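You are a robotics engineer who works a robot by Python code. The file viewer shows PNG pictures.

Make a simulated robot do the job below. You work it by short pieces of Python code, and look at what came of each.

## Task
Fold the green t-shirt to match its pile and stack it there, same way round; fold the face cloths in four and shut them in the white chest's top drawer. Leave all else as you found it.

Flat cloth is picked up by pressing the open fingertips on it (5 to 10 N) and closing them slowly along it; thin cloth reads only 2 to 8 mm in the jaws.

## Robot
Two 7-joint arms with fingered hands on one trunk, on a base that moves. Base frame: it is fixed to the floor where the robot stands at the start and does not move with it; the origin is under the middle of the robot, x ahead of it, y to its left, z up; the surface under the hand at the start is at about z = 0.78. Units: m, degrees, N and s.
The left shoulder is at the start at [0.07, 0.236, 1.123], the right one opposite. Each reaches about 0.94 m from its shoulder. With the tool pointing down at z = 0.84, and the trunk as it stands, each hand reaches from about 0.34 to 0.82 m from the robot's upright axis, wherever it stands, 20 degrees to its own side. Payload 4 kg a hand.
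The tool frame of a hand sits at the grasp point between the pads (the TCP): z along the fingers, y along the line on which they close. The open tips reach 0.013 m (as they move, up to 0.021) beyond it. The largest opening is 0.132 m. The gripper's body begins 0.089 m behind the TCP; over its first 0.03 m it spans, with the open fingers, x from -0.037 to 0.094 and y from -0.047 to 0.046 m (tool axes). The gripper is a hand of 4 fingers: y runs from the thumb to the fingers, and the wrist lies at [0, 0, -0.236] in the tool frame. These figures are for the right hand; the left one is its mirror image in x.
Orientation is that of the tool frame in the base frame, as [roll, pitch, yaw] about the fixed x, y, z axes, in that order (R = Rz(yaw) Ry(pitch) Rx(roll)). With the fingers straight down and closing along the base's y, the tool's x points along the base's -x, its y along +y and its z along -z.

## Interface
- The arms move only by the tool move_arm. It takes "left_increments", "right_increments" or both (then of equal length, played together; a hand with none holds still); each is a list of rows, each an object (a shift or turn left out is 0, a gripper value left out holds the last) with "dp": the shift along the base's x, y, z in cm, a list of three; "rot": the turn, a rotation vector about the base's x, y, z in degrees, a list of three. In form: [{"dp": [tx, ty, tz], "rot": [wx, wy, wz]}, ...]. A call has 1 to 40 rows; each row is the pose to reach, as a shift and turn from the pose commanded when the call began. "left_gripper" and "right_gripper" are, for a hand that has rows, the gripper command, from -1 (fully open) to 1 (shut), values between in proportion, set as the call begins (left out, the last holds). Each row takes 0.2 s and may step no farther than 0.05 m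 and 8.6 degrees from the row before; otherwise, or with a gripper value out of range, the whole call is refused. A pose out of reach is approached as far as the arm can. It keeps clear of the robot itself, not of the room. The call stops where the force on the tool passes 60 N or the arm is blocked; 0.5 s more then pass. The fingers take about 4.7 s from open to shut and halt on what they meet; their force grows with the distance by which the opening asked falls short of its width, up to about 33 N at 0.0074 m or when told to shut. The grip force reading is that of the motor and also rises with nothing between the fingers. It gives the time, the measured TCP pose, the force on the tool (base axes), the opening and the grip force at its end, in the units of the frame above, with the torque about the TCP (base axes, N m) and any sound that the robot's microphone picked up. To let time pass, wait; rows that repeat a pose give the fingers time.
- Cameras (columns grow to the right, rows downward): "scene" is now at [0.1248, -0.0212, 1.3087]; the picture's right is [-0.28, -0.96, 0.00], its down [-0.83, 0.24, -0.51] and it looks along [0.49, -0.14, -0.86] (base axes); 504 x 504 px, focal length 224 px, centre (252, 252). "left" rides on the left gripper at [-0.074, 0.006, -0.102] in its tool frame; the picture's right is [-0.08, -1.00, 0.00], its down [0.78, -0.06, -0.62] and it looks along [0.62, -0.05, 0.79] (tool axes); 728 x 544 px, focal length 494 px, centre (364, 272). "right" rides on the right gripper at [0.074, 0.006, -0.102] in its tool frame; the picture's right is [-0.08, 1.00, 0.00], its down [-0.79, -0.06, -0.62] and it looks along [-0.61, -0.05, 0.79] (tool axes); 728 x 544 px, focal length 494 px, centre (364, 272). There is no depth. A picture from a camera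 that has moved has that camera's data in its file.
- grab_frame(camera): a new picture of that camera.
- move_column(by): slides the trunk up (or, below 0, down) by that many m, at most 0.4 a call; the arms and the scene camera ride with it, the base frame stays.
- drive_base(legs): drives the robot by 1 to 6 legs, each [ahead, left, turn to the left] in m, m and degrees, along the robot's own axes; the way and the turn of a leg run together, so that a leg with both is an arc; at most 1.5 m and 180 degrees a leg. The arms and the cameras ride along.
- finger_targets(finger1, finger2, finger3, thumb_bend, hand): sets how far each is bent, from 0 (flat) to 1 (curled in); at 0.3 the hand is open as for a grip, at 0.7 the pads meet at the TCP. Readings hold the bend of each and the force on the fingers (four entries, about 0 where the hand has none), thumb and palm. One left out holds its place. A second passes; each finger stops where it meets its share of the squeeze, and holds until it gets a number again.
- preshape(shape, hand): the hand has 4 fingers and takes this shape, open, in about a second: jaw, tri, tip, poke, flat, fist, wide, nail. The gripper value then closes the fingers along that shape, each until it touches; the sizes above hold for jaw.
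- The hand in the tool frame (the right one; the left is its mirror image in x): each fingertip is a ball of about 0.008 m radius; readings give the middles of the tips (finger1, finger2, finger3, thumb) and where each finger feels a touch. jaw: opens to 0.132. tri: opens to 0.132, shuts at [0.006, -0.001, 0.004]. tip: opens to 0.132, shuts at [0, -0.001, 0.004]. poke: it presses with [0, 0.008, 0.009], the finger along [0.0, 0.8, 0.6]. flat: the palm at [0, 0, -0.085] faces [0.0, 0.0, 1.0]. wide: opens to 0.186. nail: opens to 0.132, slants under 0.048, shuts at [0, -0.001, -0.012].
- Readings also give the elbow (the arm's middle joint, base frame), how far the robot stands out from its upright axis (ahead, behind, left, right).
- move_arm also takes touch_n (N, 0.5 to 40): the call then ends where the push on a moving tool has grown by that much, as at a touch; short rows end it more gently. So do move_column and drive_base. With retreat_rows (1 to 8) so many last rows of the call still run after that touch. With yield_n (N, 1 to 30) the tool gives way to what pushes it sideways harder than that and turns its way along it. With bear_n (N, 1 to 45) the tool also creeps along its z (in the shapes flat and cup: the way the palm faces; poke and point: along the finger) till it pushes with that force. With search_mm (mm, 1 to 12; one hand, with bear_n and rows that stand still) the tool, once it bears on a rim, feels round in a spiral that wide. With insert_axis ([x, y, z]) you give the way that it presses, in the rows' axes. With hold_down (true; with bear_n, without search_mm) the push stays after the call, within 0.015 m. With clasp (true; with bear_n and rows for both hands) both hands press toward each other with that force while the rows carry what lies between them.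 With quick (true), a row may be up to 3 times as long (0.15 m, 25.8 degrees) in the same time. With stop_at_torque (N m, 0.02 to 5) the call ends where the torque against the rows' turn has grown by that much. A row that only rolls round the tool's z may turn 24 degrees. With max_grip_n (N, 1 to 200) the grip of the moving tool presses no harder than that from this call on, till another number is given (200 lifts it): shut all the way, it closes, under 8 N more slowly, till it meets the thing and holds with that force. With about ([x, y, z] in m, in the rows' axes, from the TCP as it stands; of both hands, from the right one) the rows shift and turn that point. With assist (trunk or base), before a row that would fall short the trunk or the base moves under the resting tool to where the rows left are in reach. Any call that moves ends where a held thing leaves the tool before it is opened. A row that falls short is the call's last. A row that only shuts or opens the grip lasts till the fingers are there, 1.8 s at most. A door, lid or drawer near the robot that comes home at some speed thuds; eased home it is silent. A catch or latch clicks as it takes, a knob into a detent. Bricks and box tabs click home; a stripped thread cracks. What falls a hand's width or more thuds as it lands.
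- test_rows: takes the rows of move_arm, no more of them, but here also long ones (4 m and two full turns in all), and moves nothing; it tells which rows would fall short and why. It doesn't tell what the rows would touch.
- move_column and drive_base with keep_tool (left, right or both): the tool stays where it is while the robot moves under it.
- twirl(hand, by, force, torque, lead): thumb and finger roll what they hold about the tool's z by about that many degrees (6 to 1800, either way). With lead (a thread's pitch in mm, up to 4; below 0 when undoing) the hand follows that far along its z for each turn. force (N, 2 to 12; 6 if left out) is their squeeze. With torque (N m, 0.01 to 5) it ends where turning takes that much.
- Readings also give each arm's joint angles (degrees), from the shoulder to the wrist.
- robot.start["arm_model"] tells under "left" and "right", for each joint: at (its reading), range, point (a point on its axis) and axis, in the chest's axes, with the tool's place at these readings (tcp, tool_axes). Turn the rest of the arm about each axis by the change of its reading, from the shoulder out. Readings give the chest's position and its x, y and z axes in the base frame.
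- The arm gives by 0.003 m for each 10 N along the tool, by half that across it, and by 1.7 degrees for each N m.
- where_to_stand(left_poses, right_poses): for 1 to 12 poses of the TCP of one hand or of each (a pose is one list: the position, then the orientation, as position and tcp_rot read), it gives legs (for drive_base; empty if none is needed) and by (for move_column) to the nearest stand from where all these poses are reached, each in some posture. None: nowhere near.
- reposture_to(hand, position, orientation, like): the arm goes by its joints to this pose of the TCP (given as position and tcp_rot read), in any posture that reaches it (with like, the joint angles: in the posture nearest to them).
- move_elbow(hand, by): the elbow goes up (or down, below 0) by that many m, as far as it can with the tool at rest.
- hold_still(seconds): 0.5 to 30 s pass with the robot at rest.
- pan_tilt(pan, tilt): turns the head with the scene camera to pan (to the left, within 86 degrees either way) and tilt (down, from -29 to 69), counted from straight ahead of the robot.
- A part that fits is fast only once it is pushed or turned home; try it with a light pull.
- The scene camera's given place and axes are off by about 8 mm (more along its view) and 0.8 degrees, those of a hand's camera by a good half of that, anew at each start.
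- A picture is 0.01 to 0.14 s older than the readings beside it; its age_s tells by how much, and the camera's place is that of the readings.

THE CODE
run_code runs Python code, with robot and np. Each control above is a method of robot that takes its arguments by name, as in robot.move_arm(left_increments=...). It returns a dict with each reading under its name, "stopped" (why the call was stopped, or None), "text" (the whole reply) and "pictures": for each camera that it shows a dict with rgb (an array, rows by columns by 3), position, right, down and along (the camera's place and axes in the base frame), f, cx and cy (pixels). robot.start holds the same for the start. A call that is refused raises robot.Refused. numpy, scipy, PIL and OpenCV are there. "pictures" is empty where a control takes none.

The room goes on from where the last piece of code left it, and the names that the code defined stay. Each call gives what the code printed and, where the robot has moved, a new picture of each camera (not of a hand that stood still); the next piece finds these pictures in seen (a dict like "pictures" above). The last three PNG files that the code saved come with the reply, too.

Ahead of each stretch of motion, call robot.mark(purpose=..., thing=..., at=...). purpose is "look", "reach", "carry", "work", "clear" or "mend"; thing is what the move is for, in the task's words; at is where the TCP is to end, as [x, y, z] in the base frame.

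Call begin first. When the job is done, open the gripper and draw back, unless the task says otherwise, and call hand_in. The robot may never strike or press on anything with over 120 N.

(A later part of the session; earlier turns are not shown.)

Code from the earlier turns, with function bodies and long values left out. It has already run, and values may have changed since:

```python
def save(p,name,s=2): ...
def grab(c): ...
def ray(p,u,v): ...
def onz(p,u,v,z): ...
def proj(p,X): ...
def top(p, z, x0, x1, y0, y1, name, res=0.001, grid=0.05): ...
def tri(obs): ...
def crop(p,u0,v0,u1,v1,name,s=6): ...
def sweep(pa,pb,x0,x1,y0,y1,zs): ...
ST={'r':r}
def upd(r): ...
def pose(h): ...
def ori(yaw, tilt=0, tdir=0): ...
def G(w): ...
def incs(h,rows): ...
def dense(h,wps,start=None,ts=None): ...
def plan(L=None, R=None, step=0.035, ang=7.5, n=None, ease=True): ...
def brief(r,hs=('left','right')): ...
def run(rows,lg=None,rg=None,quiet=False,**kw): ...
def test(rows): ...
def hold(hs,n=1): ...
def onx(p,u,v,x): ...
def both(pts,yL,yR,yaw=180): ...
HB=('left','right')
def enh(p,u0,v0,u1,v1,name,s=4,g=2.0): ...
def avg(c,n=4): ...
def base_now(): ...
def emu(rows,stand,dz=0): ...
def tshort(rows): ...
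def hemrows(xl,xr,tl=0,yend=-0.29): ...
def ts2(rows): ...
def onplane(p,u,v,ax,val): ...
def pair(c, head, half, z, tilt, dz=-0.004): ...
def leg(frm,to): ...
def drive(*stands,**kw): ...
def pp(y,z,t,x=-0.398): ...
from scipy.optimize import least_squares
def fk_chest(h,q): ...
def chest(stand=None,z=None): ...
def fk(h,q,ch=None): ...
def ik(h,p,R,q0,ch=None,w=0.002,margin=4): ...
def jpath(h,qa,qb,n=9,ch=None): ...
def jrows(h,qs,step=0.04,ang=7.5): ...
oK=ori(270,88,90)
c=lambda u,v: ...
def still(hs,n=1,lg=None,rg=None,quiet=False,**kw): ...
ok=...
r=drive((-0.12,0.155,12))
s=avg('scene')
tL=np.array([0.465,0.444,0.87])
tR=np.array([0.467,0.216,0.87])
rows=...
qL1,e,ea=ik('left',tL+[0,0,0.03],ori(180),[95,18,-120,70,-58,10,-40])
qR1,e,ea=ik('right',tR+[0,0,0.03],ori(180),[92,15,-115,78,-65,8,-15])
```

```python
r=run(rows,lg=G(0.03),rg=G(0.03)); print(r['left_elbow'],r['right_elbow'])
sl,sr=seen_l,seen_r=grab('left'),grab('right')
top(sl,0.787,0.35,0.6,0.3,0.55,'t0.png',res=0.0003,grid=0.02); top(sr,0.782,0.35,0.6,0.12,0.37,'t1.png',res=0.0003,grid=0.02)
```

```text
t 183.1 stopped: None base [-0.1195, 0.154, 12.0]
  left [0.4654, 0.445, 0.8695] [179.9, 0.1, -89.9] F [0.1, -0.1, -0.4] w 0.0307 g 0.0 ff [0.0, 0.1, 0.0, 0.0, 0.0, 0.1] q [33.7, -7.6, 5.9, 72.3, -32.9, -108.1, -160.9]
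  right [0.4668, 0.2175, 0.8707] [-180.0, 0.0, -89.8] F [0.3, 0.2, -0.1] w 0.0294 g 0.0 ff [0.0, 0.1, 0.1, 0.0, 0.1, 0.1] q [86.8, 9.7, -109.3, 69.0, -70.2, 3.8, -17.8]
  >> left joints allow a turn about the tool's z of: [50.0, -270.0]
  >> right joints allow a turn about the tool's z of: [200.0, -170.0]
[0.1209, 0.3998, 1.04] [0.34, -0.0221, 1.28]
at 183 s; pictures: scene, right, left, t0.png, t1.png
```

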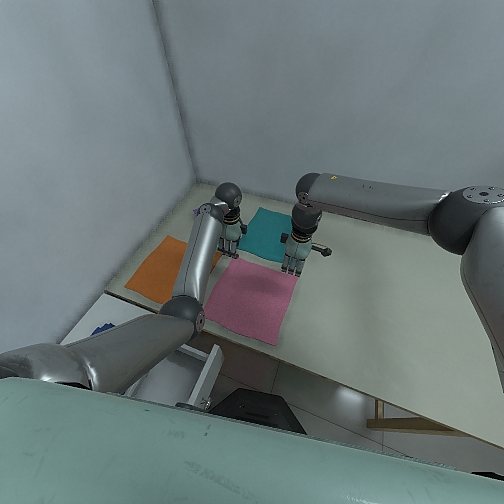

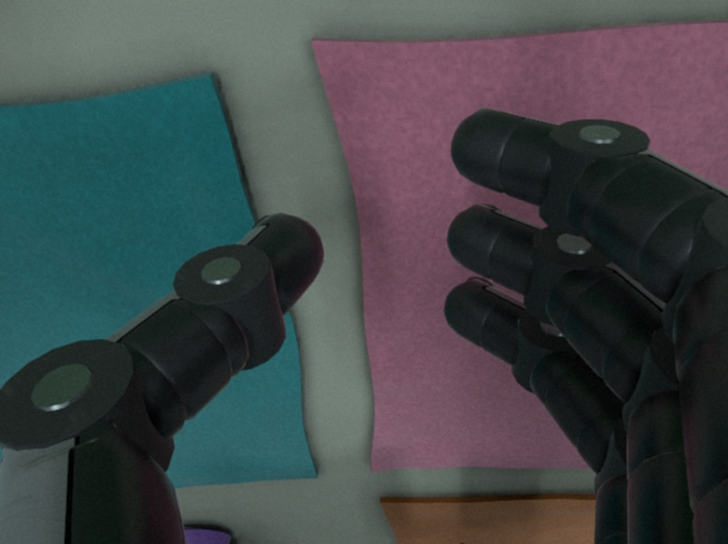

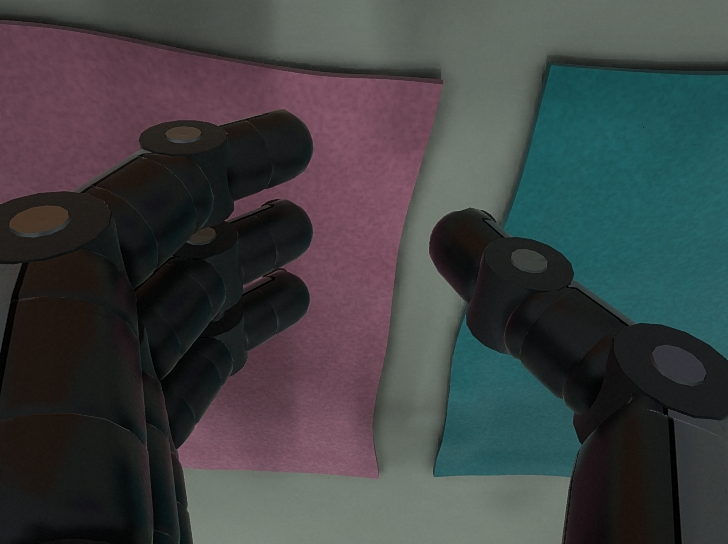

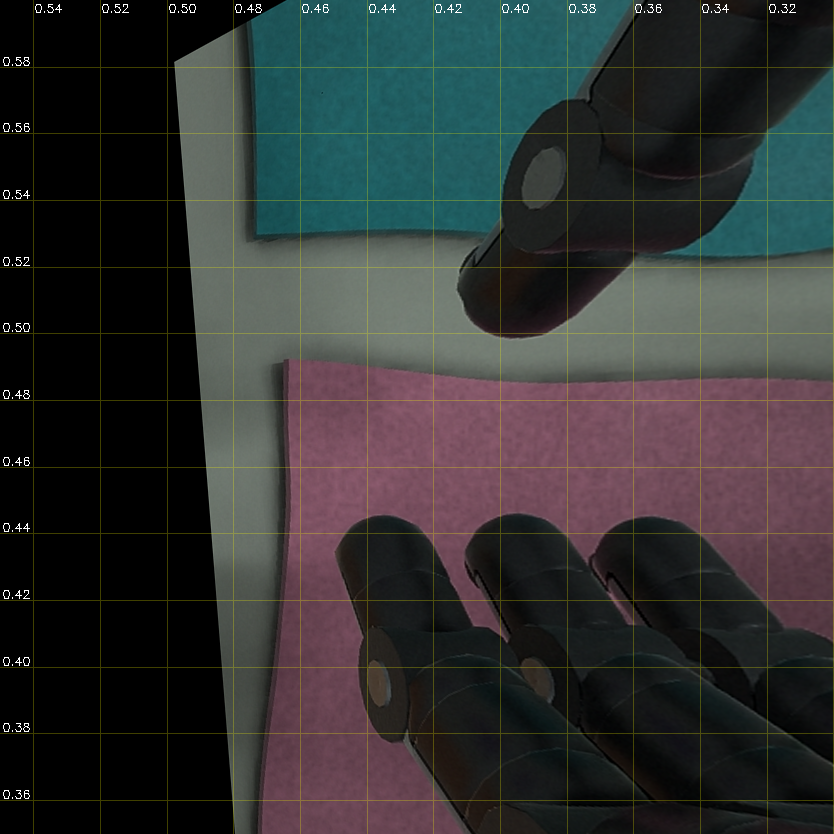

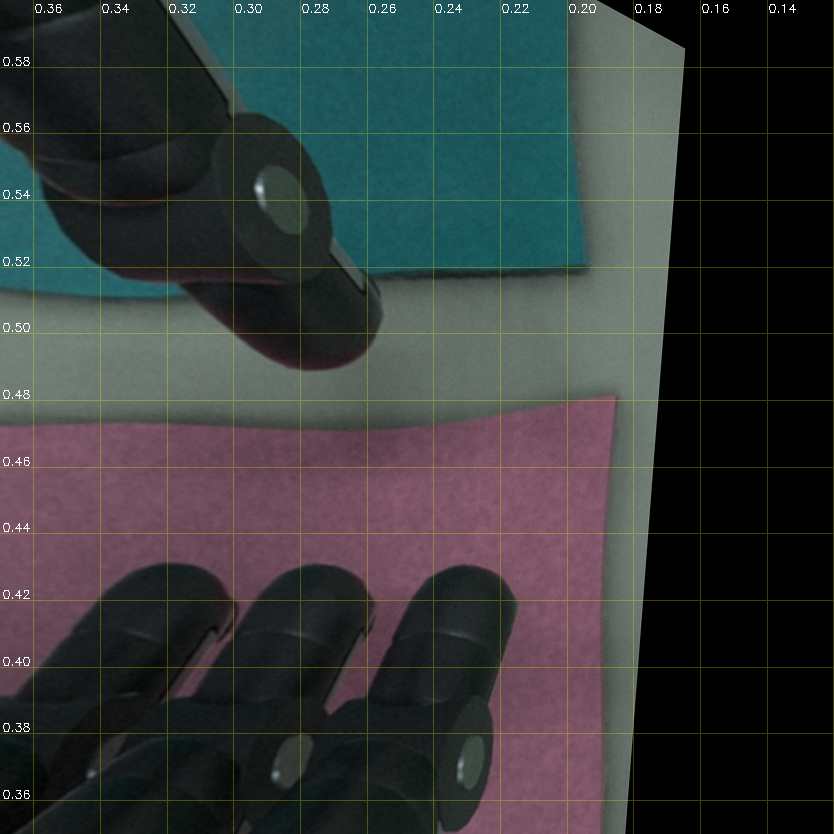

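```python
r=upd(robot.move_elbow(hand='left',by=0.25)); brief(r,('left',)); print(r['left_elbow'])
sl=grab('left'); print(onz(sl,443,83,0.787).round(4))
```

```text
t 184.5 stopped: None base [-0.1195, 0.154, 12.0]
  left [0.4664, 0.4444, 0.8688] [179.8, -0.2, -89.8] F [0.1, 0.2, -0.3] w 0.0307 g 0.0 ff [0.1, 0.0, 0.1, 0.1, 0.0, 0.0] q [42.4, -11.7, 23.6, 58.6, -76.1, -114.6, -127.6]
  >> left hand out of reach, approached as far as the arm can: row 1
[0.158, 0.392, 1.0762]
[0.493  0.4638 0.787 ]
at 184 s; pictures: scene
```

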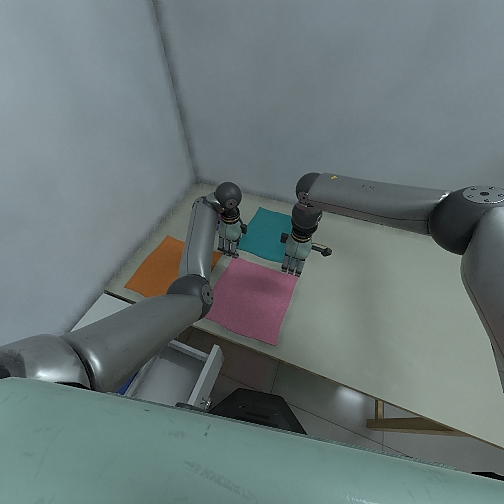

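```python
ql=ST['r']['left_joint angles']
for z in (0.87,0.92):
    qL1,e,ea=ik('left',np.array([0.468,0.444,z]),ori(180),[85,20,-110,66,-66,5,-48]); print(qL1.round(0),e)
    jpath('left',ql,qL1,9)
```

```text
[  87.   17. -113.   60.  -68.    9.  -56.] 1.9813144140476447e-06
  0.00 tcp [0.464 0.444 0.871] z [ 0. -0. -1.] cam [0.46 0.53 0.97] wrist [0.46 0.44 1.11] elbow [0.16 0.39 1.08]
  0.12 tcp [0.542 0.404 0.94 ] z [ 0.24  0.02 -0.97] cam [0.52 0.49 1.04] wrist [0.48 0.4  1.17] elbow [0.18 0.41 1.1 ]
  0.25 tcp [0.588 0.352 0.992] z [ 0.41 -0.   -0.91] cam [0.55 0.44 1.09] wrist [0.49 0.35 1.21] elbow [0.2  0.43 1.13]
  0.38 tcp [0.607 0.302 1.016] z [ 0.5  -0.05 -0.87] cam [0.57 0.4  1.1 ] wrist [0.49 0.31 1.22] elbow [0.21 0.44 1.16]
  0.50 tcp [0.604 0.267 1.009] z [ 0.5  -0.1  -0.86] cam [0.57 0.37 1.1 ] wrist [0.49 0.29 1.21] elbow [0.22 0.46 1.18]
  0.62 tcp [0.586 0.262 0.978] z [ 0.44 -0.13 -0.89] cam [0.57 0.36 1.07] wrist [0.48 0.29 1.19] elbow [0.23 0.48 1.21]
  0.75 tcp [0.556 0.293 0.935] z [ 0.33 -0.11 -0.94] cam [0.55 0.39 1.03] wrist [0.48 0.32 1.16] elbow [0.23 0.5  1.23]
  0.88 tcp [0.517 0.356 0.895] z [ 0.18 -0.06 -0.98] cam [0.51 0.45 0.99] wrist [0.48 0.37 1.13] elbow [0.22 0.52 1.26]
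  1.00 tcp [0.468 0.444 0.87 ] z [ 0.  0. -1.] cam [0.47 0.53 0.97] wrist [0.47 0.44 1.11] elbow [0.22 0.54 1.28]
[  92.   19. -111.   65.  -73.   10.  -55.] 1.1126619320634546e-06
  0.00 tcp [0.464 0.444 0.871] z [ 0. -0. -1.] cam [0.46 0.53 0.97] wrist [0.46 0.44 1.11] elbow [0.16 0.39 1.08]
  0.12 tcp [0.547 0.409 0.949] z [ 0.26  0.03 -0.97] cam [0.52 0.5  1.05] wrist [0.48 0.4  1.18] elbow [0.18 0.41 1.1 ]
  0.25 tcp [0.596 0.359 1.012] z [ 0.44 -0.   -0.9 ] cam [0.56 0.45 1.1 ] wrist [0.49 0.36 1.22] elbow [0.2  0.43 1.13]
  0.38 tcp [0.615 0.308 1.046] z [ 0.53 -0.06 -0.84] cam [0.58 0.4  1.13] wrist [0.49 0.32 1.24] elbow [0.21 0.45 1.17]
  0.50 tcp [0.611 0.272 1.046] z [ 0.54 -0.11 -0.83] cam [0.58 0.37 1.13] wrist [0.48 0.3  1.24] elbow [0.22 0.47 1.2 ]
  0.62 tcp [0.592 0.266 1.02 ] z [ 0.47 -0.14 -0.87] cam [0.57 0.37 1.11] wrist [0.48 0.3  1.23] elbow [0.23 0.48 1.22]
  0.75 tcp [0.561 0.296 0.98 ] z [ 0.35 -0.11 -0.93] cam [0.55 0.39 1.07] wrist [0.48 0.32 1.2 ] elbow [0.23 0.5  1.25]
  0.88 tcp [0.52  0.359 0.943] z [ 0.19 -0.06 -0.98] cam [0.52 0.45 1.04] wrist [0.48 0.37 1.17] elbow [0.22 0.53 1.28]
  1.00 tcp [0.468 0.444 0.92 ] z [ 0.  0. -1.] cam [0.47 0.53 1.02] wrist [0.47 0.44 1.16] elbow [0.22 0.55 1.31]
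at 184 s; pictures: none, as the robot has not moved
```

```python
q=np.array(ql,float); pL,oL=pose('left'); fam=[]
for j3 in np.arange(20,-121,-10):
    def f(x):
        qq=np.insert(x,2,j3); p,R,_=fk('left',qq); return np.concatenate([(p-pL)*100,(R*oL.inv()).as_rotvec()*20])
    x=least_squares(f,np.delete(q,2)).x; q=np.insert(x,2,j3); fam.append(q); print(q.round(0),fk('left',q)[2][3].round(2))
```

```text
[  41.  -10.   20.   60.  -70. -112. -131.] [0.16 0.4  1.07]
[  36.   -9.   10.   68.  -44. -108. -152.] [0.13 0.4  1.05]
[  33.   -6.    0.   73.  -16. -107. -173.] [0.12 0.41 1.04]
[  33.   -3.  -10.   73.   12. -107. -193.] [0.12 0.42 1.04]
[  36.   -0.  -20.   69.   41. -108. -214.] [0.13 0.43 1.05]
[  42.    1.  -30.   60.   69. -112. -237.] [0.15 0.44 1.07]
[  50.    0.  -40.   46.   93. -120. -257.] [0.18 0.44 1.1 ]
[  55.   -0.  -50.   35.  105. -131. -267.] [0.2  0.43 1.13]
[  59.   -1.  -60.   25.  111. -142. -271.] [0.21 0.43 1.14]
[  61.   -1.  -70.   20.  113. -153. -271.] [0.21 0.42 1.15]
[  62.   -1.  -80.   17.  115. -163. -270.] [0.21 0.43 1.15]
[  63.   -1.  -90.   14.  116. -173. -268.] [0.21 0.43 1.15]
[  64.   -1. -100.   12.  117. -183. -266.] [0.21 0.43 1.15]
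[  65.   -1. -110.    9.  119. -193. -263.] [0.21 0.43 1.15]
[  66.   -1. -120.    7.  121. -203. -260.] [0.21 0.43 1.15]
at 184 s; pictures: none, as the robot has not moved
```

```python
def repost(h,p,R,like):
    r=upd(robot.reposture_to(hand=h,position=[float(x) for x in p],orientation=[float(x) for x in R.as_euler('xyz',degrees=True)],like=[float(x) for x in like])); brief(r,(h,)); print(r[h+'_elbow']); return r
try:
    r=repost('left',[0.472,0.444,0.87],ori(180),[92,15,-120,60,-62,12,-52])
    sl=grab('left'); top(sl,0.787,0.35,0.6,0.3,0.55,'t0.png',res=0.0003,grid=0.02)
except robot.Refused as e: print('refused',e)
```

```text
t 189.7 stopped: None base [-0.1195, 0.154, 12.0]
  left [0.4716, 0.444, 0.8696] [180.0, 0.1, -90.1] F [0.4, -0.1, -0.3] w 0.0307 g 0.0 ff [0.0, 0.0, 0.0, 0.0, 0.0, 0.0] q [90.3, 16.0, -118.5, 62.2, -64.4, 12.7, -52.8]
[0.2189, 0.5351, 1.2961]
at 190 s; pictures: scene, left, t0.png
```

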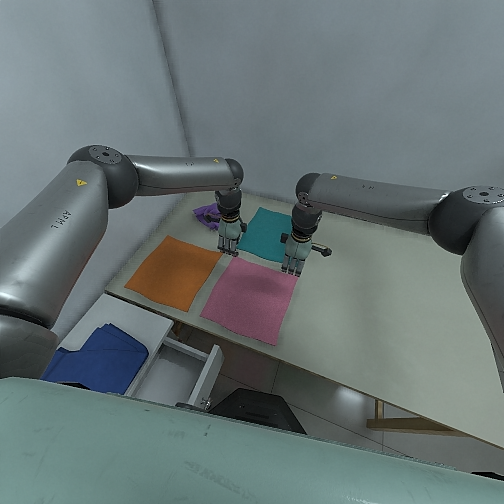

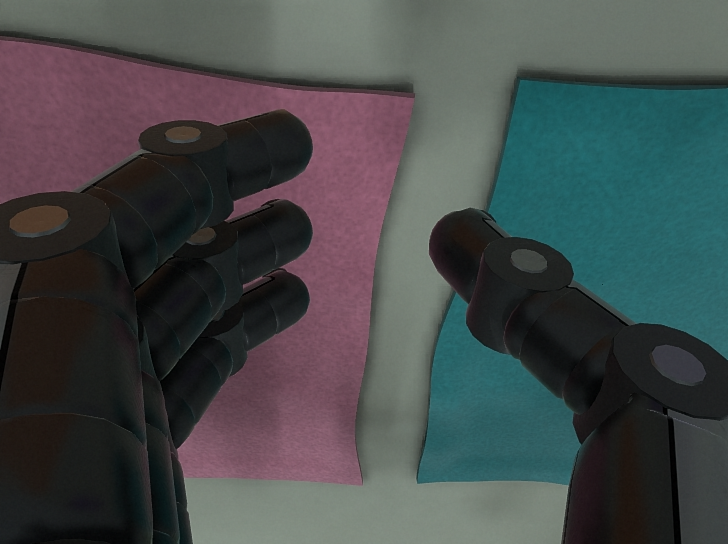

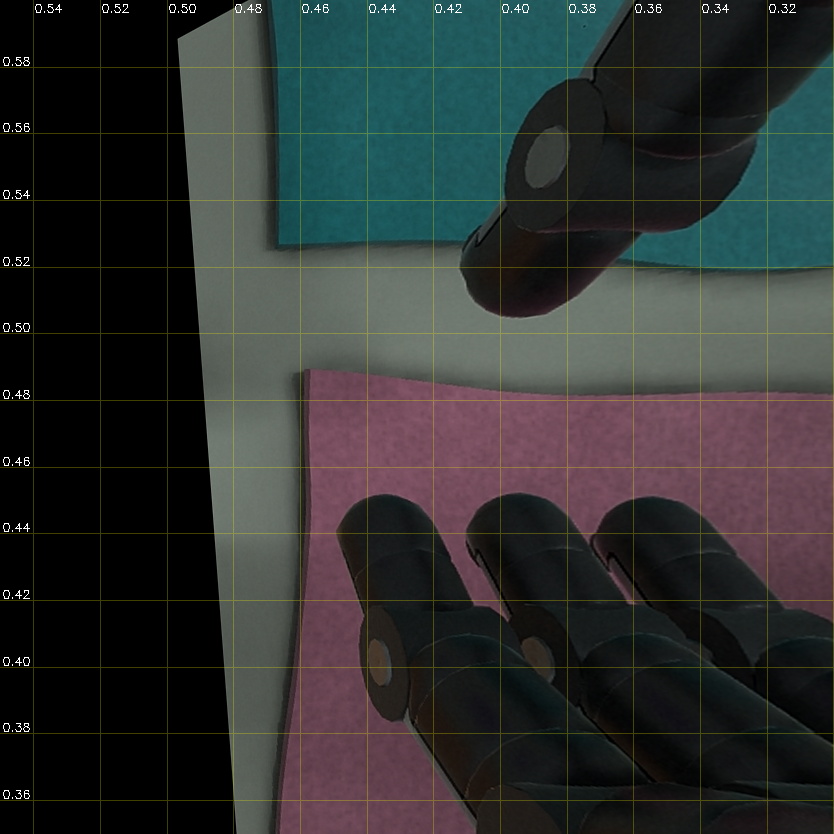

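```python
ZC={'left':0.7985,'right':0.7935}
def pinch(tg,grip=10,force=6,z0=0.003):
    # tg: {hand:(xy,R)}
    W={h:[((*xy,ZC[h]+0.022),o),((*xy,ZC[h]+z0),o)] for h,(xy,o) in tg.items()}
    rows=plan(L=W.get('left'),R=W.get('right'),step=0.022); t=ts2(rows)
    if 'every row' not in t: print(t); return None
    hs=tuple(tg); run(rows,quiet=True)
    r=still(hs,4,bear_n=force)
    r=still(hs,1,lg=1 if 'left' in hs else None,rg=1 if 'right' in hs else None,bear_n=force,max_grip_n=grip)
    for h in hs: print(h,r[h+'_fingertips'])
    return r
o=ori(180,-2,0)
r=pinch({'left':((0.472,0.438),o),'right':((0.463,0.208),o)})
```

```text
t 193.0 stopped: None base [-0.1195, 0.154, 12.0]
  left [0.4724, 0.4378, 0.7986] [177.9, -0.3, -90.1] F [0.2, 0.5, 7.0] w 0.0304 g 0.0 ff [0.1, 0.0, 0.0, 0.0, 0.1, 0.0] q [81.7, 8.5, -122.2, 46.5, -60.6, 17.0, -57.5]
  right [0.4623, 0.2074, 0.7941] [178.0, 0.3, -90.4] F [-0.6, 0.2, 4.5] w 0.0304 g 0.0 ff [0.1, 0.1, 0.0, 0.0, 0.0, 0.0] q [79.1, 7.5, -112.4, 59.7, -64.4, 4.1, -23.0]
  >> left joints allow a turn about the tool's z of: [130.0, -360.0]
  >> right joints allow a turn about the tool's z of: [210.0, -170.0]
t 196.0 stopped: None base [-0.1195, 0.154, 12.0]
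  left [0.4714, 0.4372, 0.7978] [178.0, -0.3, -90.1] F [-1.9, -0.8, 6.1] w 0.0053 g 10.1 ff [0.1, 0.1, 0.0, 0.1, 0.0, 0.0] q [81.6, 8.6, -122.1, 46.8, -60.5, 16.8, -57.4]
  right [0.4616, 0.207, 0.7942] [178.0, 0.4, -90.3] F [-1.2, 1.3, 5.1] w 0.0 g 9.3 ff [0.0, 0.0, 0.0, 0.0, 0.0, 0.0] q [79.1, 7.6, -112.4, 59.8, -64.4, 4.1, -23.0]
  >> left joints allow a turn about the tool's z of: [130.0, -360.0]
  >> right joints allow a turn about the tool's z of: [210.0, -170.0]
left [[-0.0238, -0.0011, 0.003], [-0.001, 0.0157, 0.0044], [0.0233, 0.0062, 0.0044], [-0.0006, -0.0063, -0.0008]]
right [[0.0233, -0.0049, 0.0026], [-0.0001, 0.0193, 0.0047], [-0.0237, 0.0086, 0.0044], [-0.0008, -0.0016, 0.0022]]
at 196 s; pictures: scene, right, left
```

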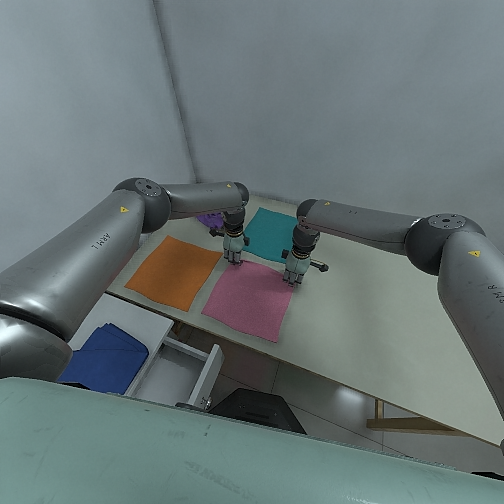

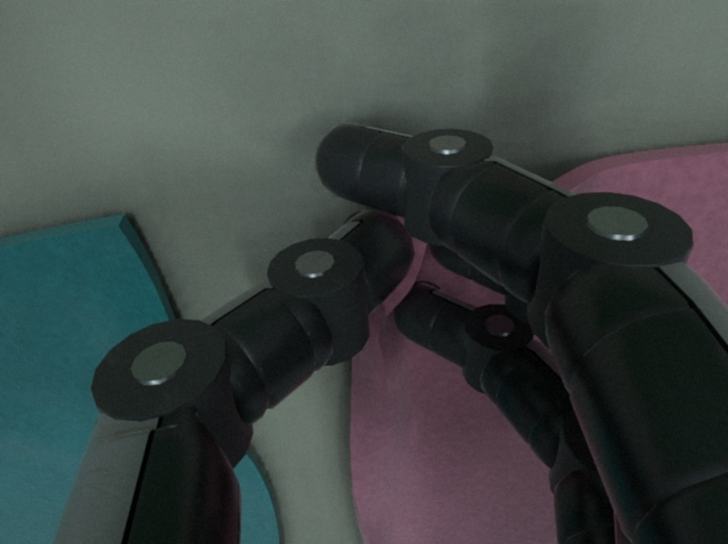

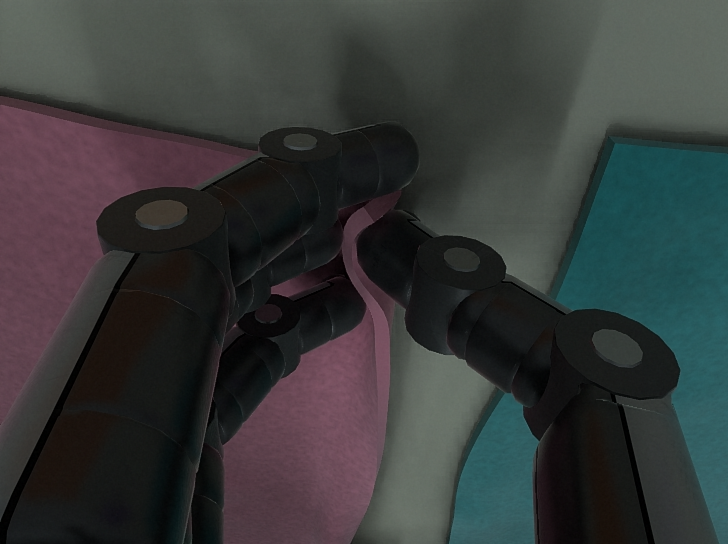

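```python
s=grab('scene'); top(s,0.784,0.15,0.55,0.12,0.55,'t0.png',res=0.0005,grid=0.02)
robot.mark(purpose='work',thing='face cloths (pink)',at=[0.25,0.44,0.81])
pts=[(0.462,0.825,0),(0.42,0.87,6),(0.355,0.89,12),(0.295,0.868,17),(0.266,0.835,20)]
rows=plan(L=[((x+0.004*(1-i/4),0.438+0.001*i,z),ori(180,t,0)) for i,(x,z,t) in enumerate(pts)],R=[((x-0.005,0.207+0.001*i,z-0.004),ori(180,t,0)) for i,(x,z,t) in enumerate(pts)],step=0.022)
t=ts2(rows); print(t)
if 'every row' in t:
    r=run(rows)
    s=grab('scene'); top(s,0.786,0.15,0.55,0.12,0.55,'t1.png',res=0.0005,grid=0.02)
```

```text
every row is in reach
t 200.0 stopped: None base [-0.1195, 0.154, 12.0]
  left [0.2673, 0.4429, 0.8327] [-160.1, 0.3, -89.8] F [0.6, -0.5, 0.1] w 0.0003 g 9.8 ff [0.1, 0.1, 0.0, 0.1, 0.0, 0.0] q [84.4, 49.3, -122.3, 123.4, -46.8, -38.9, -39.4]
  right [0.2615, 0.2115, 0.8291] [-160.0, -0.3, -89.8] F [0.0, 0.6, 0.2] w 0.0 g 10.5 ff [0.0, 0.0, 0.1, 0.1, 0.0, 0.0] q [86.8, -1.5, -124.2, 113.7, -72.5, -32.3, 38.8]
  >> left joints allow a turn about the tool's z of: [140.0, -220.0]
  >> right joints allow a turn about the tool's z of: [130.0, -190.0]
at 200 s; pictures: scene, right, left, t0.png, t1.png
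```

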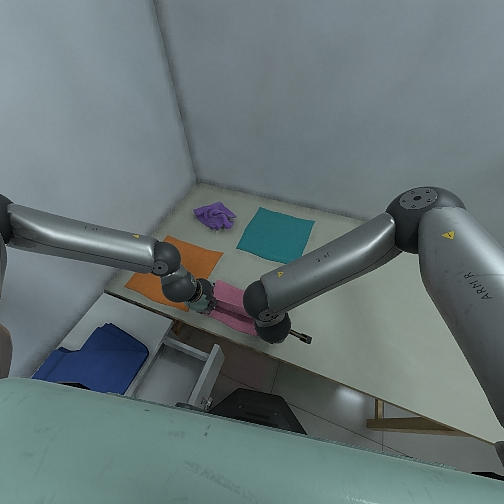

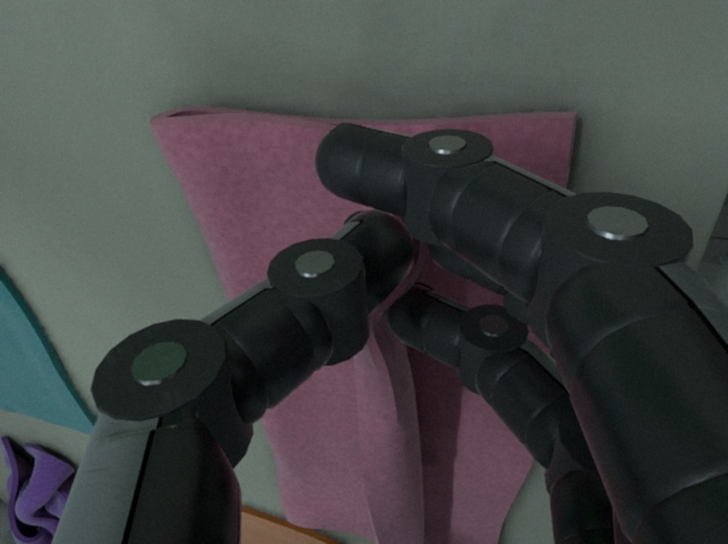

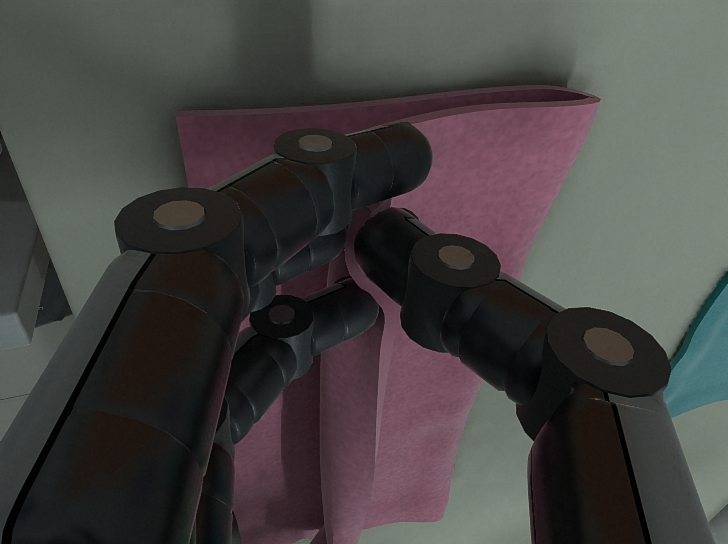

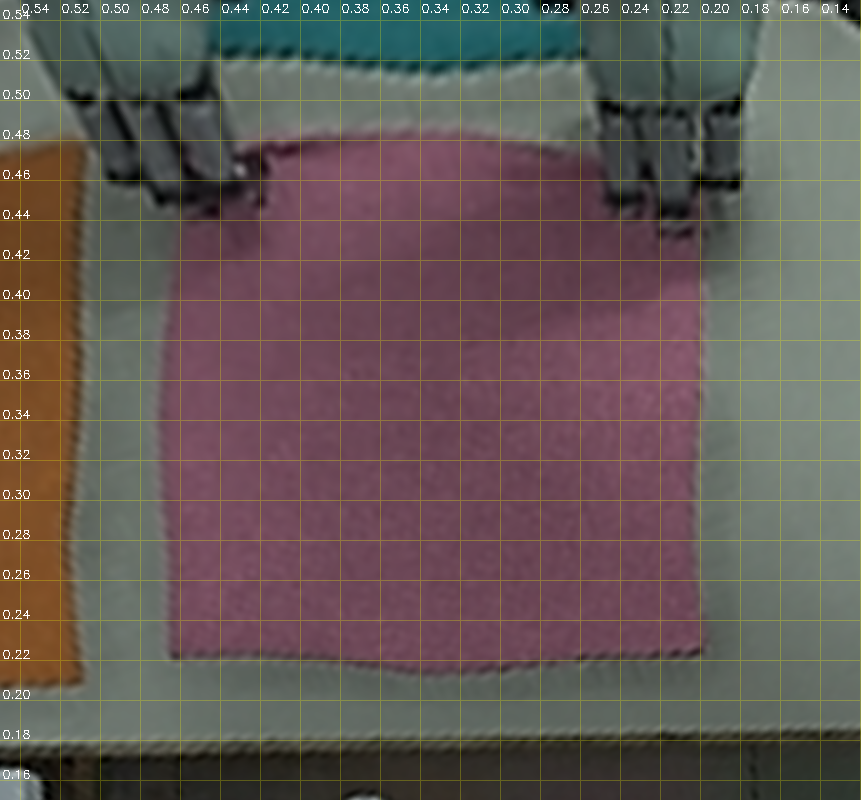

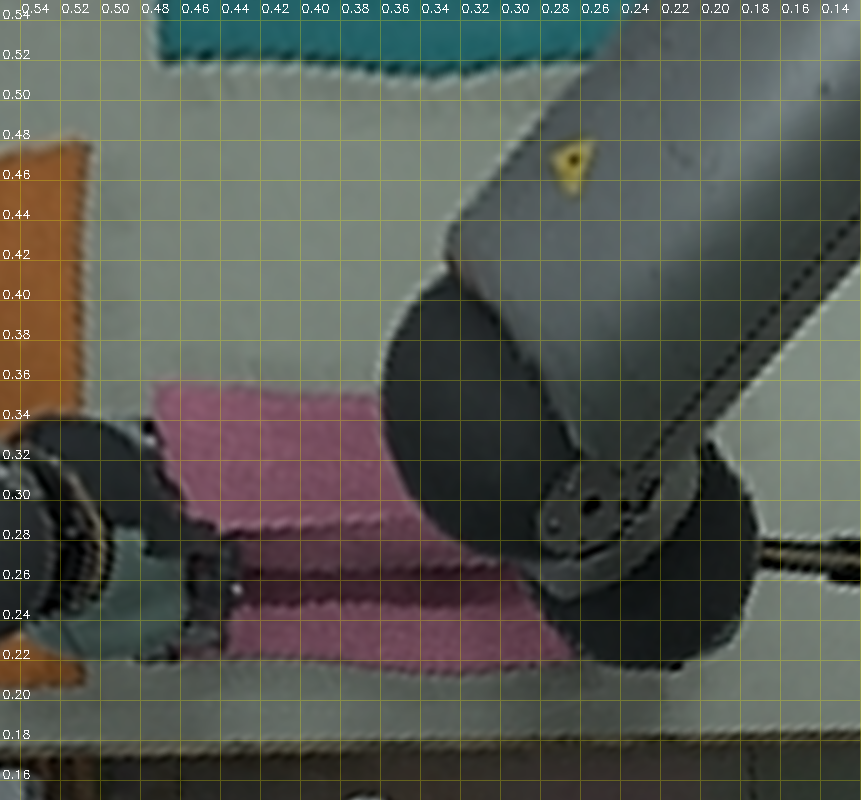

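```python
sl,sr=seen['left'],seen['right']
print('L corner',onz(sl,178,113,0.787).round(3),'fold',onz(sl,600,98,0.79).round(3)); print('R corner',onz(sr,577,112,0.782).round(3),'fold',onz(sr,152,118,0.785).round(3))
print(ST['r']['left_fingertips'],ST['r']['right_fingertips'])
```

```text
L corner [0.228 0.464 0.787] fold [0.371 0.464 0.79 ]
R corner [0.215 0.189 0.782] fold [0.357 0.198 0.785]
[[-0.0236, -0.004, 0.0036], [0.0005, 0.0144, 0.0055], [0.0232, 0.004, 0.0025], [0.0, -0.005, 0.001]] [[0.0233, -0.0049, 0.0026], [-0.0001, 0.0193, 0.0047], [-0.0222, 0.007, 0.0034], [-0.0008, -0.0016, 0.0022]]
at 200 s; pictures: none, as the robot has not moved
```

```python
o=ori(180,22,0)
rows=plan(L=[((0.252,0.443,0.82),o),((0.243,0.443,0.809),o)],R=[((0.243,0.211,0.816),o),((0.232,0.211,0.805),o)],step=0.012)
t=ts2(rows); print(t)
r=run(rows)
robot.mark(purpose='clear',thing='face cloths (pink)',at=[0.23,0.44,0.88])
def release(hs,vec,w=0.028,n=6):
    # open while shifting by vec
    rows={h:[(pose(h)[0]+np.array(vec)*(i+1)/n,pose(h)[1]) for i in range(n)] for h in hs}
    return run(rows,lg=G(w) if 'left' in hs else None,rg=G(w) if 'right' in hs else None)
r=release(HB,(-0.012,0,0.005))
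```

```text
every row is in reach
t 201.6 stopped: None base [-0.1194, 0.154, 12.0]
  left [0.2428, 0.4429, 0.8089] [-157.9, -0.1, -89.9] F [0.6, -0.7, 0.1] w 0.0003 g 10.2 ff [0.0, 0.0, 0.0, 0.0, 0.1, 0.0] q [78.3, 52.7, -123.5, 124.6, -37.4, -45.5, -48.3]
  right [0.2319, 0.2113, 0.8047] [-157.9, 0.0, -90.2] F [0.5, 0.8, 0.3] w 0.0 g 10.1 ff [0.0, 0.0, 0.0, 0.0, 0.0, 0.1] q [82.1, -6.8, -127.4, 112.6, -75.4, -37.3, 46.5]
  >> left joints allow a turn about the tool's z of: [130.0, -230.0]
  >> right joints allow a turn about the tool's z of: [130.0, -220.0]
t 203.3 stopped: None base [-0.1195, 0.154, 12.0]
  left [0.2314, 0.4431, 0.8139] [-158.0, -0.2, -89.9] F [0.3, 0.1, -0.2] w 0.0287 g 0.0 ff [0.0, 0.0, 0.0, 0.1, 0.0, 0.0] q [78.6, 54.2, -123.8, 127.0, -38.0, -46.7, -47.9]
  right [0.2197, 0.2113, 0.8092] [-157.9, 0.0, -90.2] F [0.2, -0.1, 0.1] w 0.0284 g 0.0 ff [0.0, 0.1, 0.1, 0.0, 0.1, 0.1] q [83.6, -9.4, -128.4, 114.5, -75.7, -36.0, 50.8]
  >> left joints allow a turn about the tool's z of: [130.0, -230.0]
  >> right joints allow a turn about the tool's z of: [120.0, -230.0]
at 203 s; pictures: scene, right, left
```

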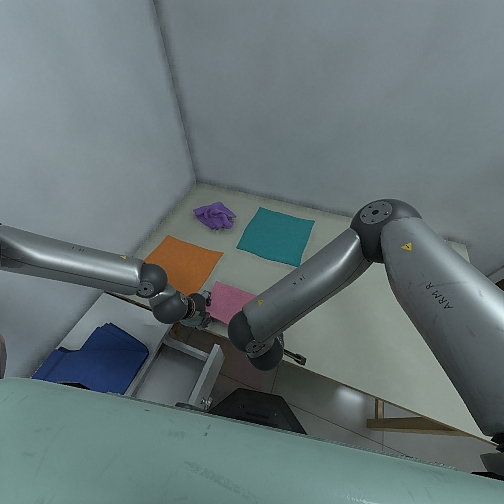

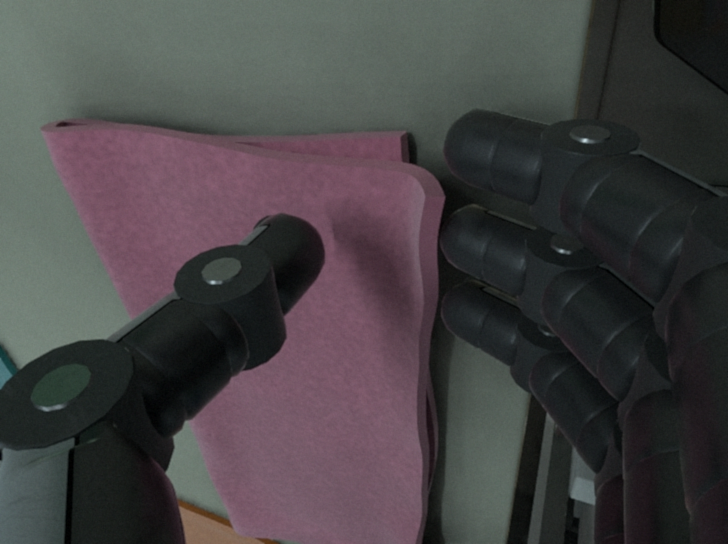

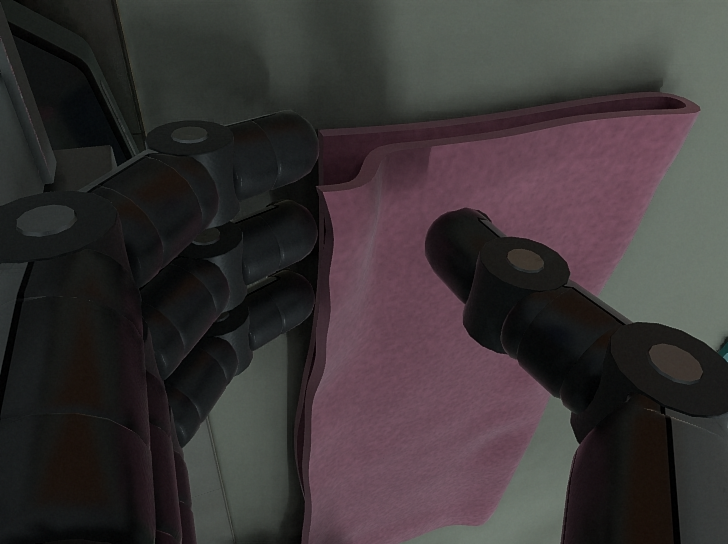

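```python
robot.mark(purpose='reach',thing='face cloths (pink)',at=[0.292,0.33,0.80])
rows=plan(L=[((0.222,0.443,0.84),ori(180,20,0)),((0.26,0.39,0.88),ori(220,8,0)),((0.292,0.331,0.87),ori(270))],
          R=[((0.212,0.211,0.836),ori(180,20,0)),((0.29,0.13,0.89),ori(180,10,0)),((0.40,0.06,0.92),ori(180,5,0))],step=0.035)
t=ts2(rows); print(t)
if 'every row' in t:
    r=run(rows,lg=G(0.04))
    s=avg('scene'); top(s,0.787,0.15,0.55,0.12,0.55,'t1.png',res=0.0005,grid=0.02)
    sl=grab('left'); top(sl,0.79,0.15,0.55,0.12,0.55,'t0.png',res=0.0005,grid=0.02)
```

```text
every row is in reach
t 207.6 stopped: None base [-0.1195, 0.154, 12.0]
  left [0.2915, 0.3313, 0.8699] [-179.9, 0.1, -0.1] F [0.2, 0.4, -0.1] w 0.0399 g 0.1 ff [0.0, 0.0, 0.0, 0.0, 0.1, 0.0] q [86.1, 24.7, -108.3, 107.9, -72.2, -9.6, 70.5]
  right [0.4005, 0.0598, 0.9196] [-175.2, -0.1, -90.0] F [-0.1, 0.2, 0.0] w 0.0284 g 0.2 ff [0.0, 0.0, 0.0, 0.0, 0.0, 0.0] q [105.5, 35.7, -125.6, 112.6, -60.7, -3.0, -4.8]
  >> left joints allow a turn about the tool's z of: [250.0, -100.0]
  >> right joints allow a turn about the tool's z of: [180.0, -170.0]
at 208 s; pictures: scene, right, left, t1.png, t0.png
```

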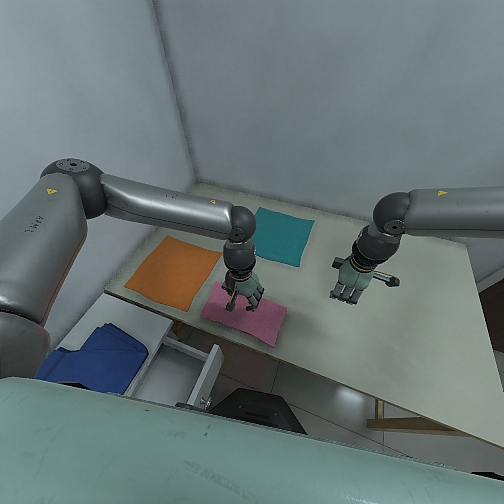

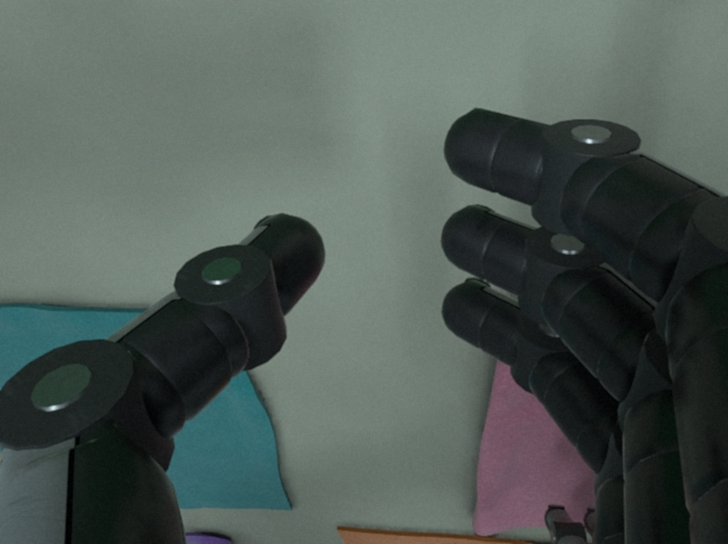

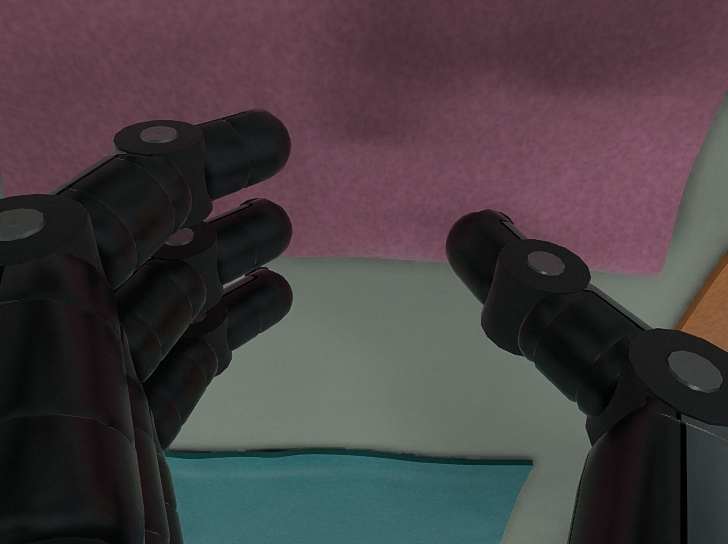

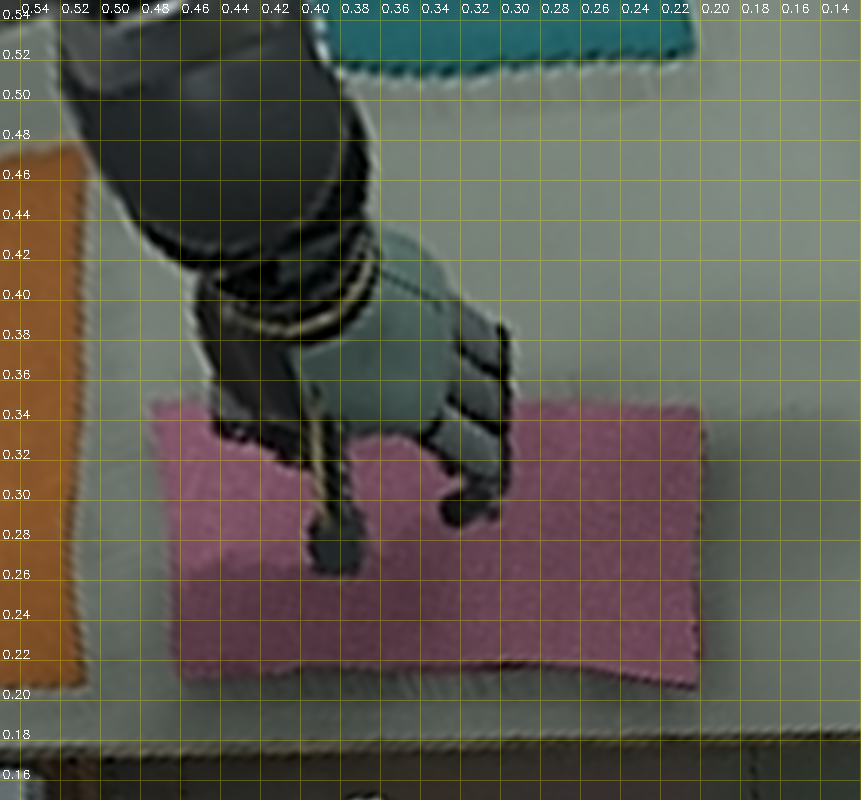

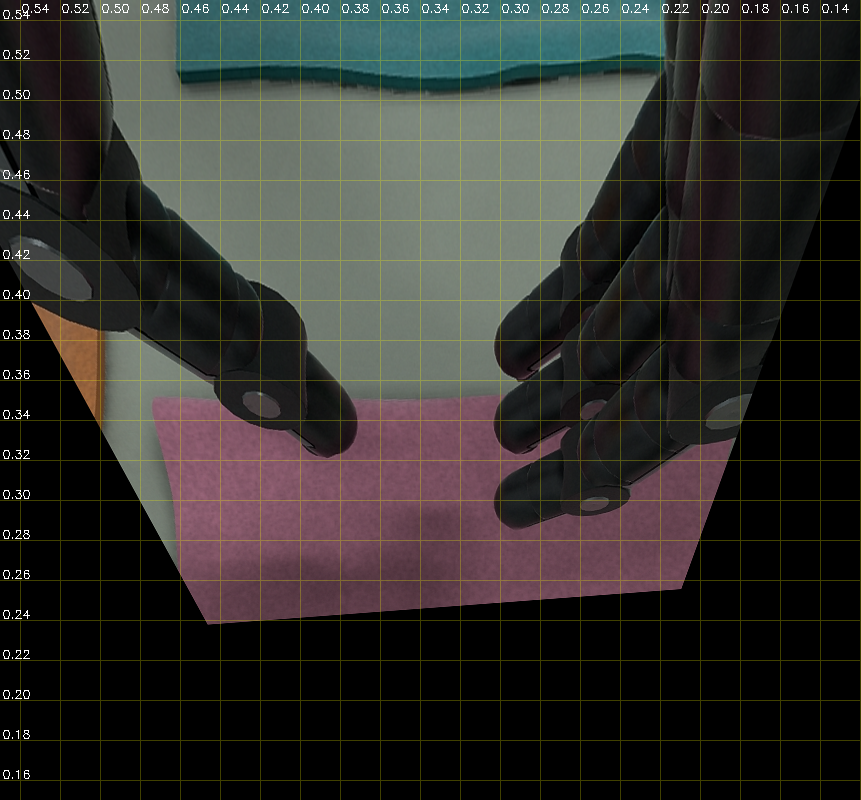

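```python
print(onz(sl,2,178,0.79).round(3))
r=pinch({'left':((0.285,0.331),ori(270,2,270))},grip=12,force=8,z0=0.006)
if r and r['left_grasp_force']>8:
    robot.mark(purpose='carry',thing='face cloths (pink)',at=[-0.03,0.475,0.66])
    rows=plan(L=[((0.285,0.331,0.86),ori(270)),((0.28,0.335,0.96),ori(275))],step=0.022)
    r=run(rows)
    s=grab('scene'); enh(s,190,220,310,360,'c.png',7,1.4)
```

```text
[0.322 0.186 0.79 ]
t 210.3 stopped: None base [-0.1195, 0.154, 12.0]
  left [0.2846, 0.3302, 0.8028] [178.2, -0.2, 0.0] F [-0.9, 1.3, 7.6] w 0.0389 g 0.1 ff [0.1, 0.1, 0.0, 0.1, 0.1, 0.1] q [78.5, 24.9, -111.1, 102.3, -64.7, -15.2, 63.8]
  >> left joints allow a turn about the tool's z of: [250.0, -110.0]
t 213.1 stopped: None base [-0.1194, 0.1541, 12.0]
  left [0.2852, 0.3299, 0.8022] [178.2, -0.3, 0.0] F [0.2, -0.5, 5.5] w 0.0139 g 12.0 ff [0.0, 0.1, 0.1, 0.0, 0.0, 0.0] q [78.4, 24.9, -111.1, 102.2, -64.6, -15.2, 63.7]
  >> left joints allow a turn about the tool's z of: [250.0, -110.0]
left [[-0.0228, 0.001, 0.0046], [-0.0002, 0.0038, 0.0051], [0.023, -0.0006, 0.0035], [0.0003, -0.0247, 0.0026]]
t 215.3 stopped: None base [-0.1195, 0.154, 12.0]
  left [0.2796, 0.3358, 0.9577] [179.8, 0.1, 5.2] F [0.0, 0.0, -0.4] w 0.0056 g 11.9 ff [0.0, 0.1, 0.0, 0.0, 0.0, 0.0] q [102.1, 26.3, -111.7, 118.3, -70.4, 1.9, 83.7]
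  >> left joints allow a turn about the tool's z of: [260.0, -90.0]
at 215 s; pictures: scene, left, c.png
```

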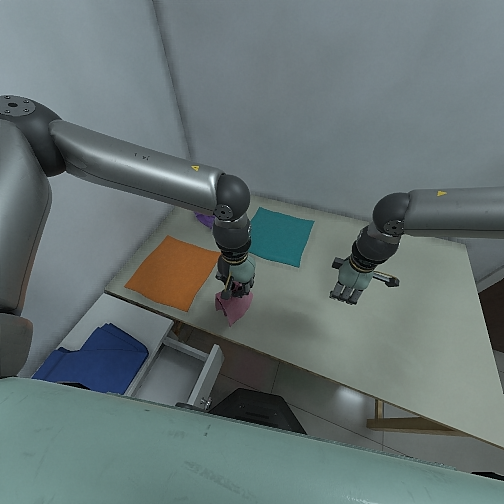

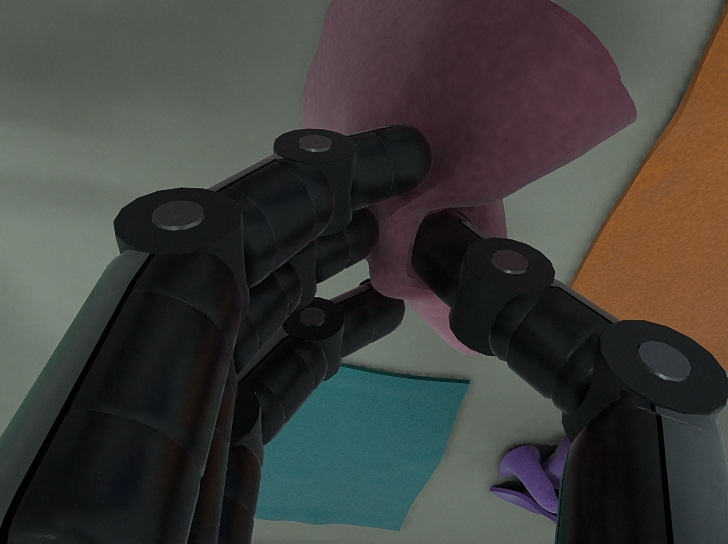

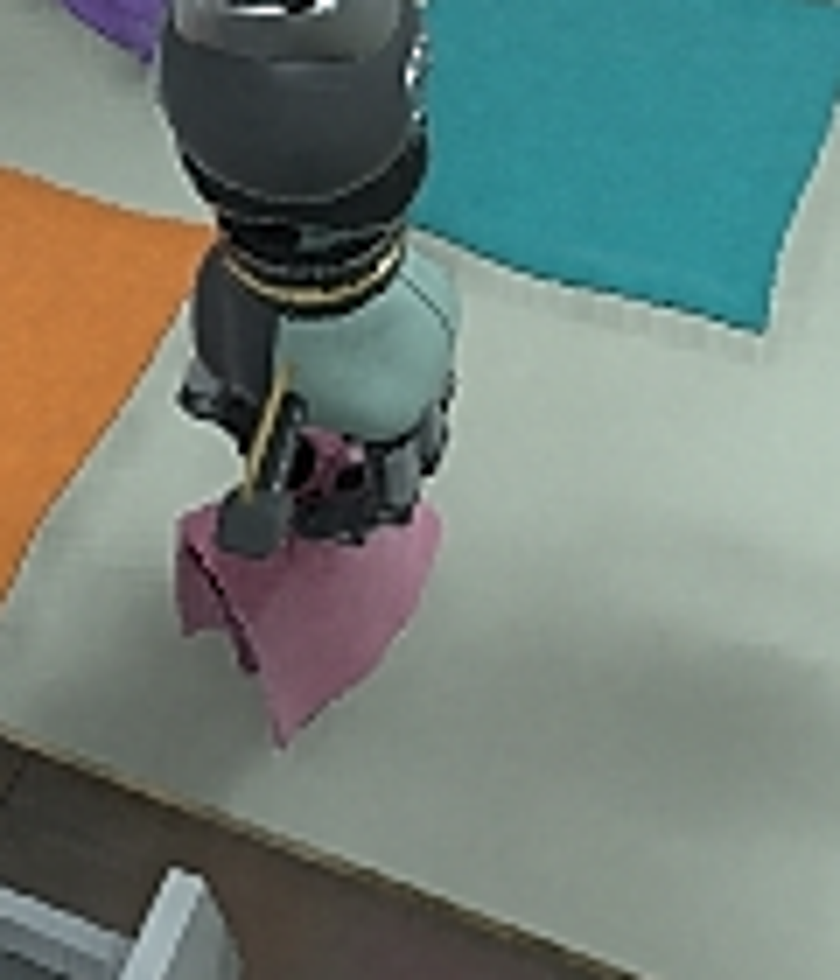

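```python
robot.mark(purpose='work',thing='face cloths (pink)',at=[0.30,0.22,0.815])
rows=plan(L=[((0.29,0.37,0.925),ori(270,12,90)),((0.30,0.345,0.895),ori(270,20,90)),((0.30,0.28,0.85),ori(270,28,90)),((0.30,0.22,0.818),ori(270,32,90))],step=0.016)
t=ts2(rows); print(t)
if 'every row' in t:
    r=run(rows)
    s=grab('scene'); enh(s,200,240,330,370,'c.png',7,1.4)
```

```text
left hand would fall short: row 15, 16, 17 (row 15: joint 2, 5 at its end (1 is at the shoulder); short by 0.006 m and 1.0 degrees
at 215 s; pictures: scene
```

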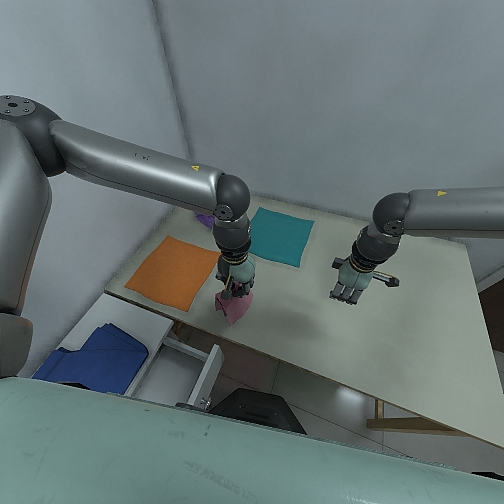

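```python
rows=plan(L=[((0.30,0.415,0.93),ori(270,12,90)),((0.31,0.395,0.895),ori(270,18,90)),((0.31,0.33,0.85),ori(270,24,90)),((0.31,0.27,0.818),ori(270,27,90))],step=0.016)
t=ts2(rows); print(t)
if 'every row' in t:
    r=run(rows)
    s=grab('scene'); enh(s,190,240,320,370,'c.png',7,1.4)
```

```text
every row is in reach
t 222.8 stopped: None base [-0.1195, 0.154, 12.0]
  left [0.3098, 0.2686, 0.8177] [-152.8, 0.1, -0.2] F [0.1, 0.3, -0.5] w 0.005 g 12.4 ff [0.0, 0.0, 0.0, 0.0, 0.0, 0.0] q [86.9, -17.5, -130.3, 77.6, -77.9, 2.4, 84.1]
  >> left joints allow a turn about the tool's z of: [260.0, -90.0]
at 223 s; pictures: scene, left, c.png
```

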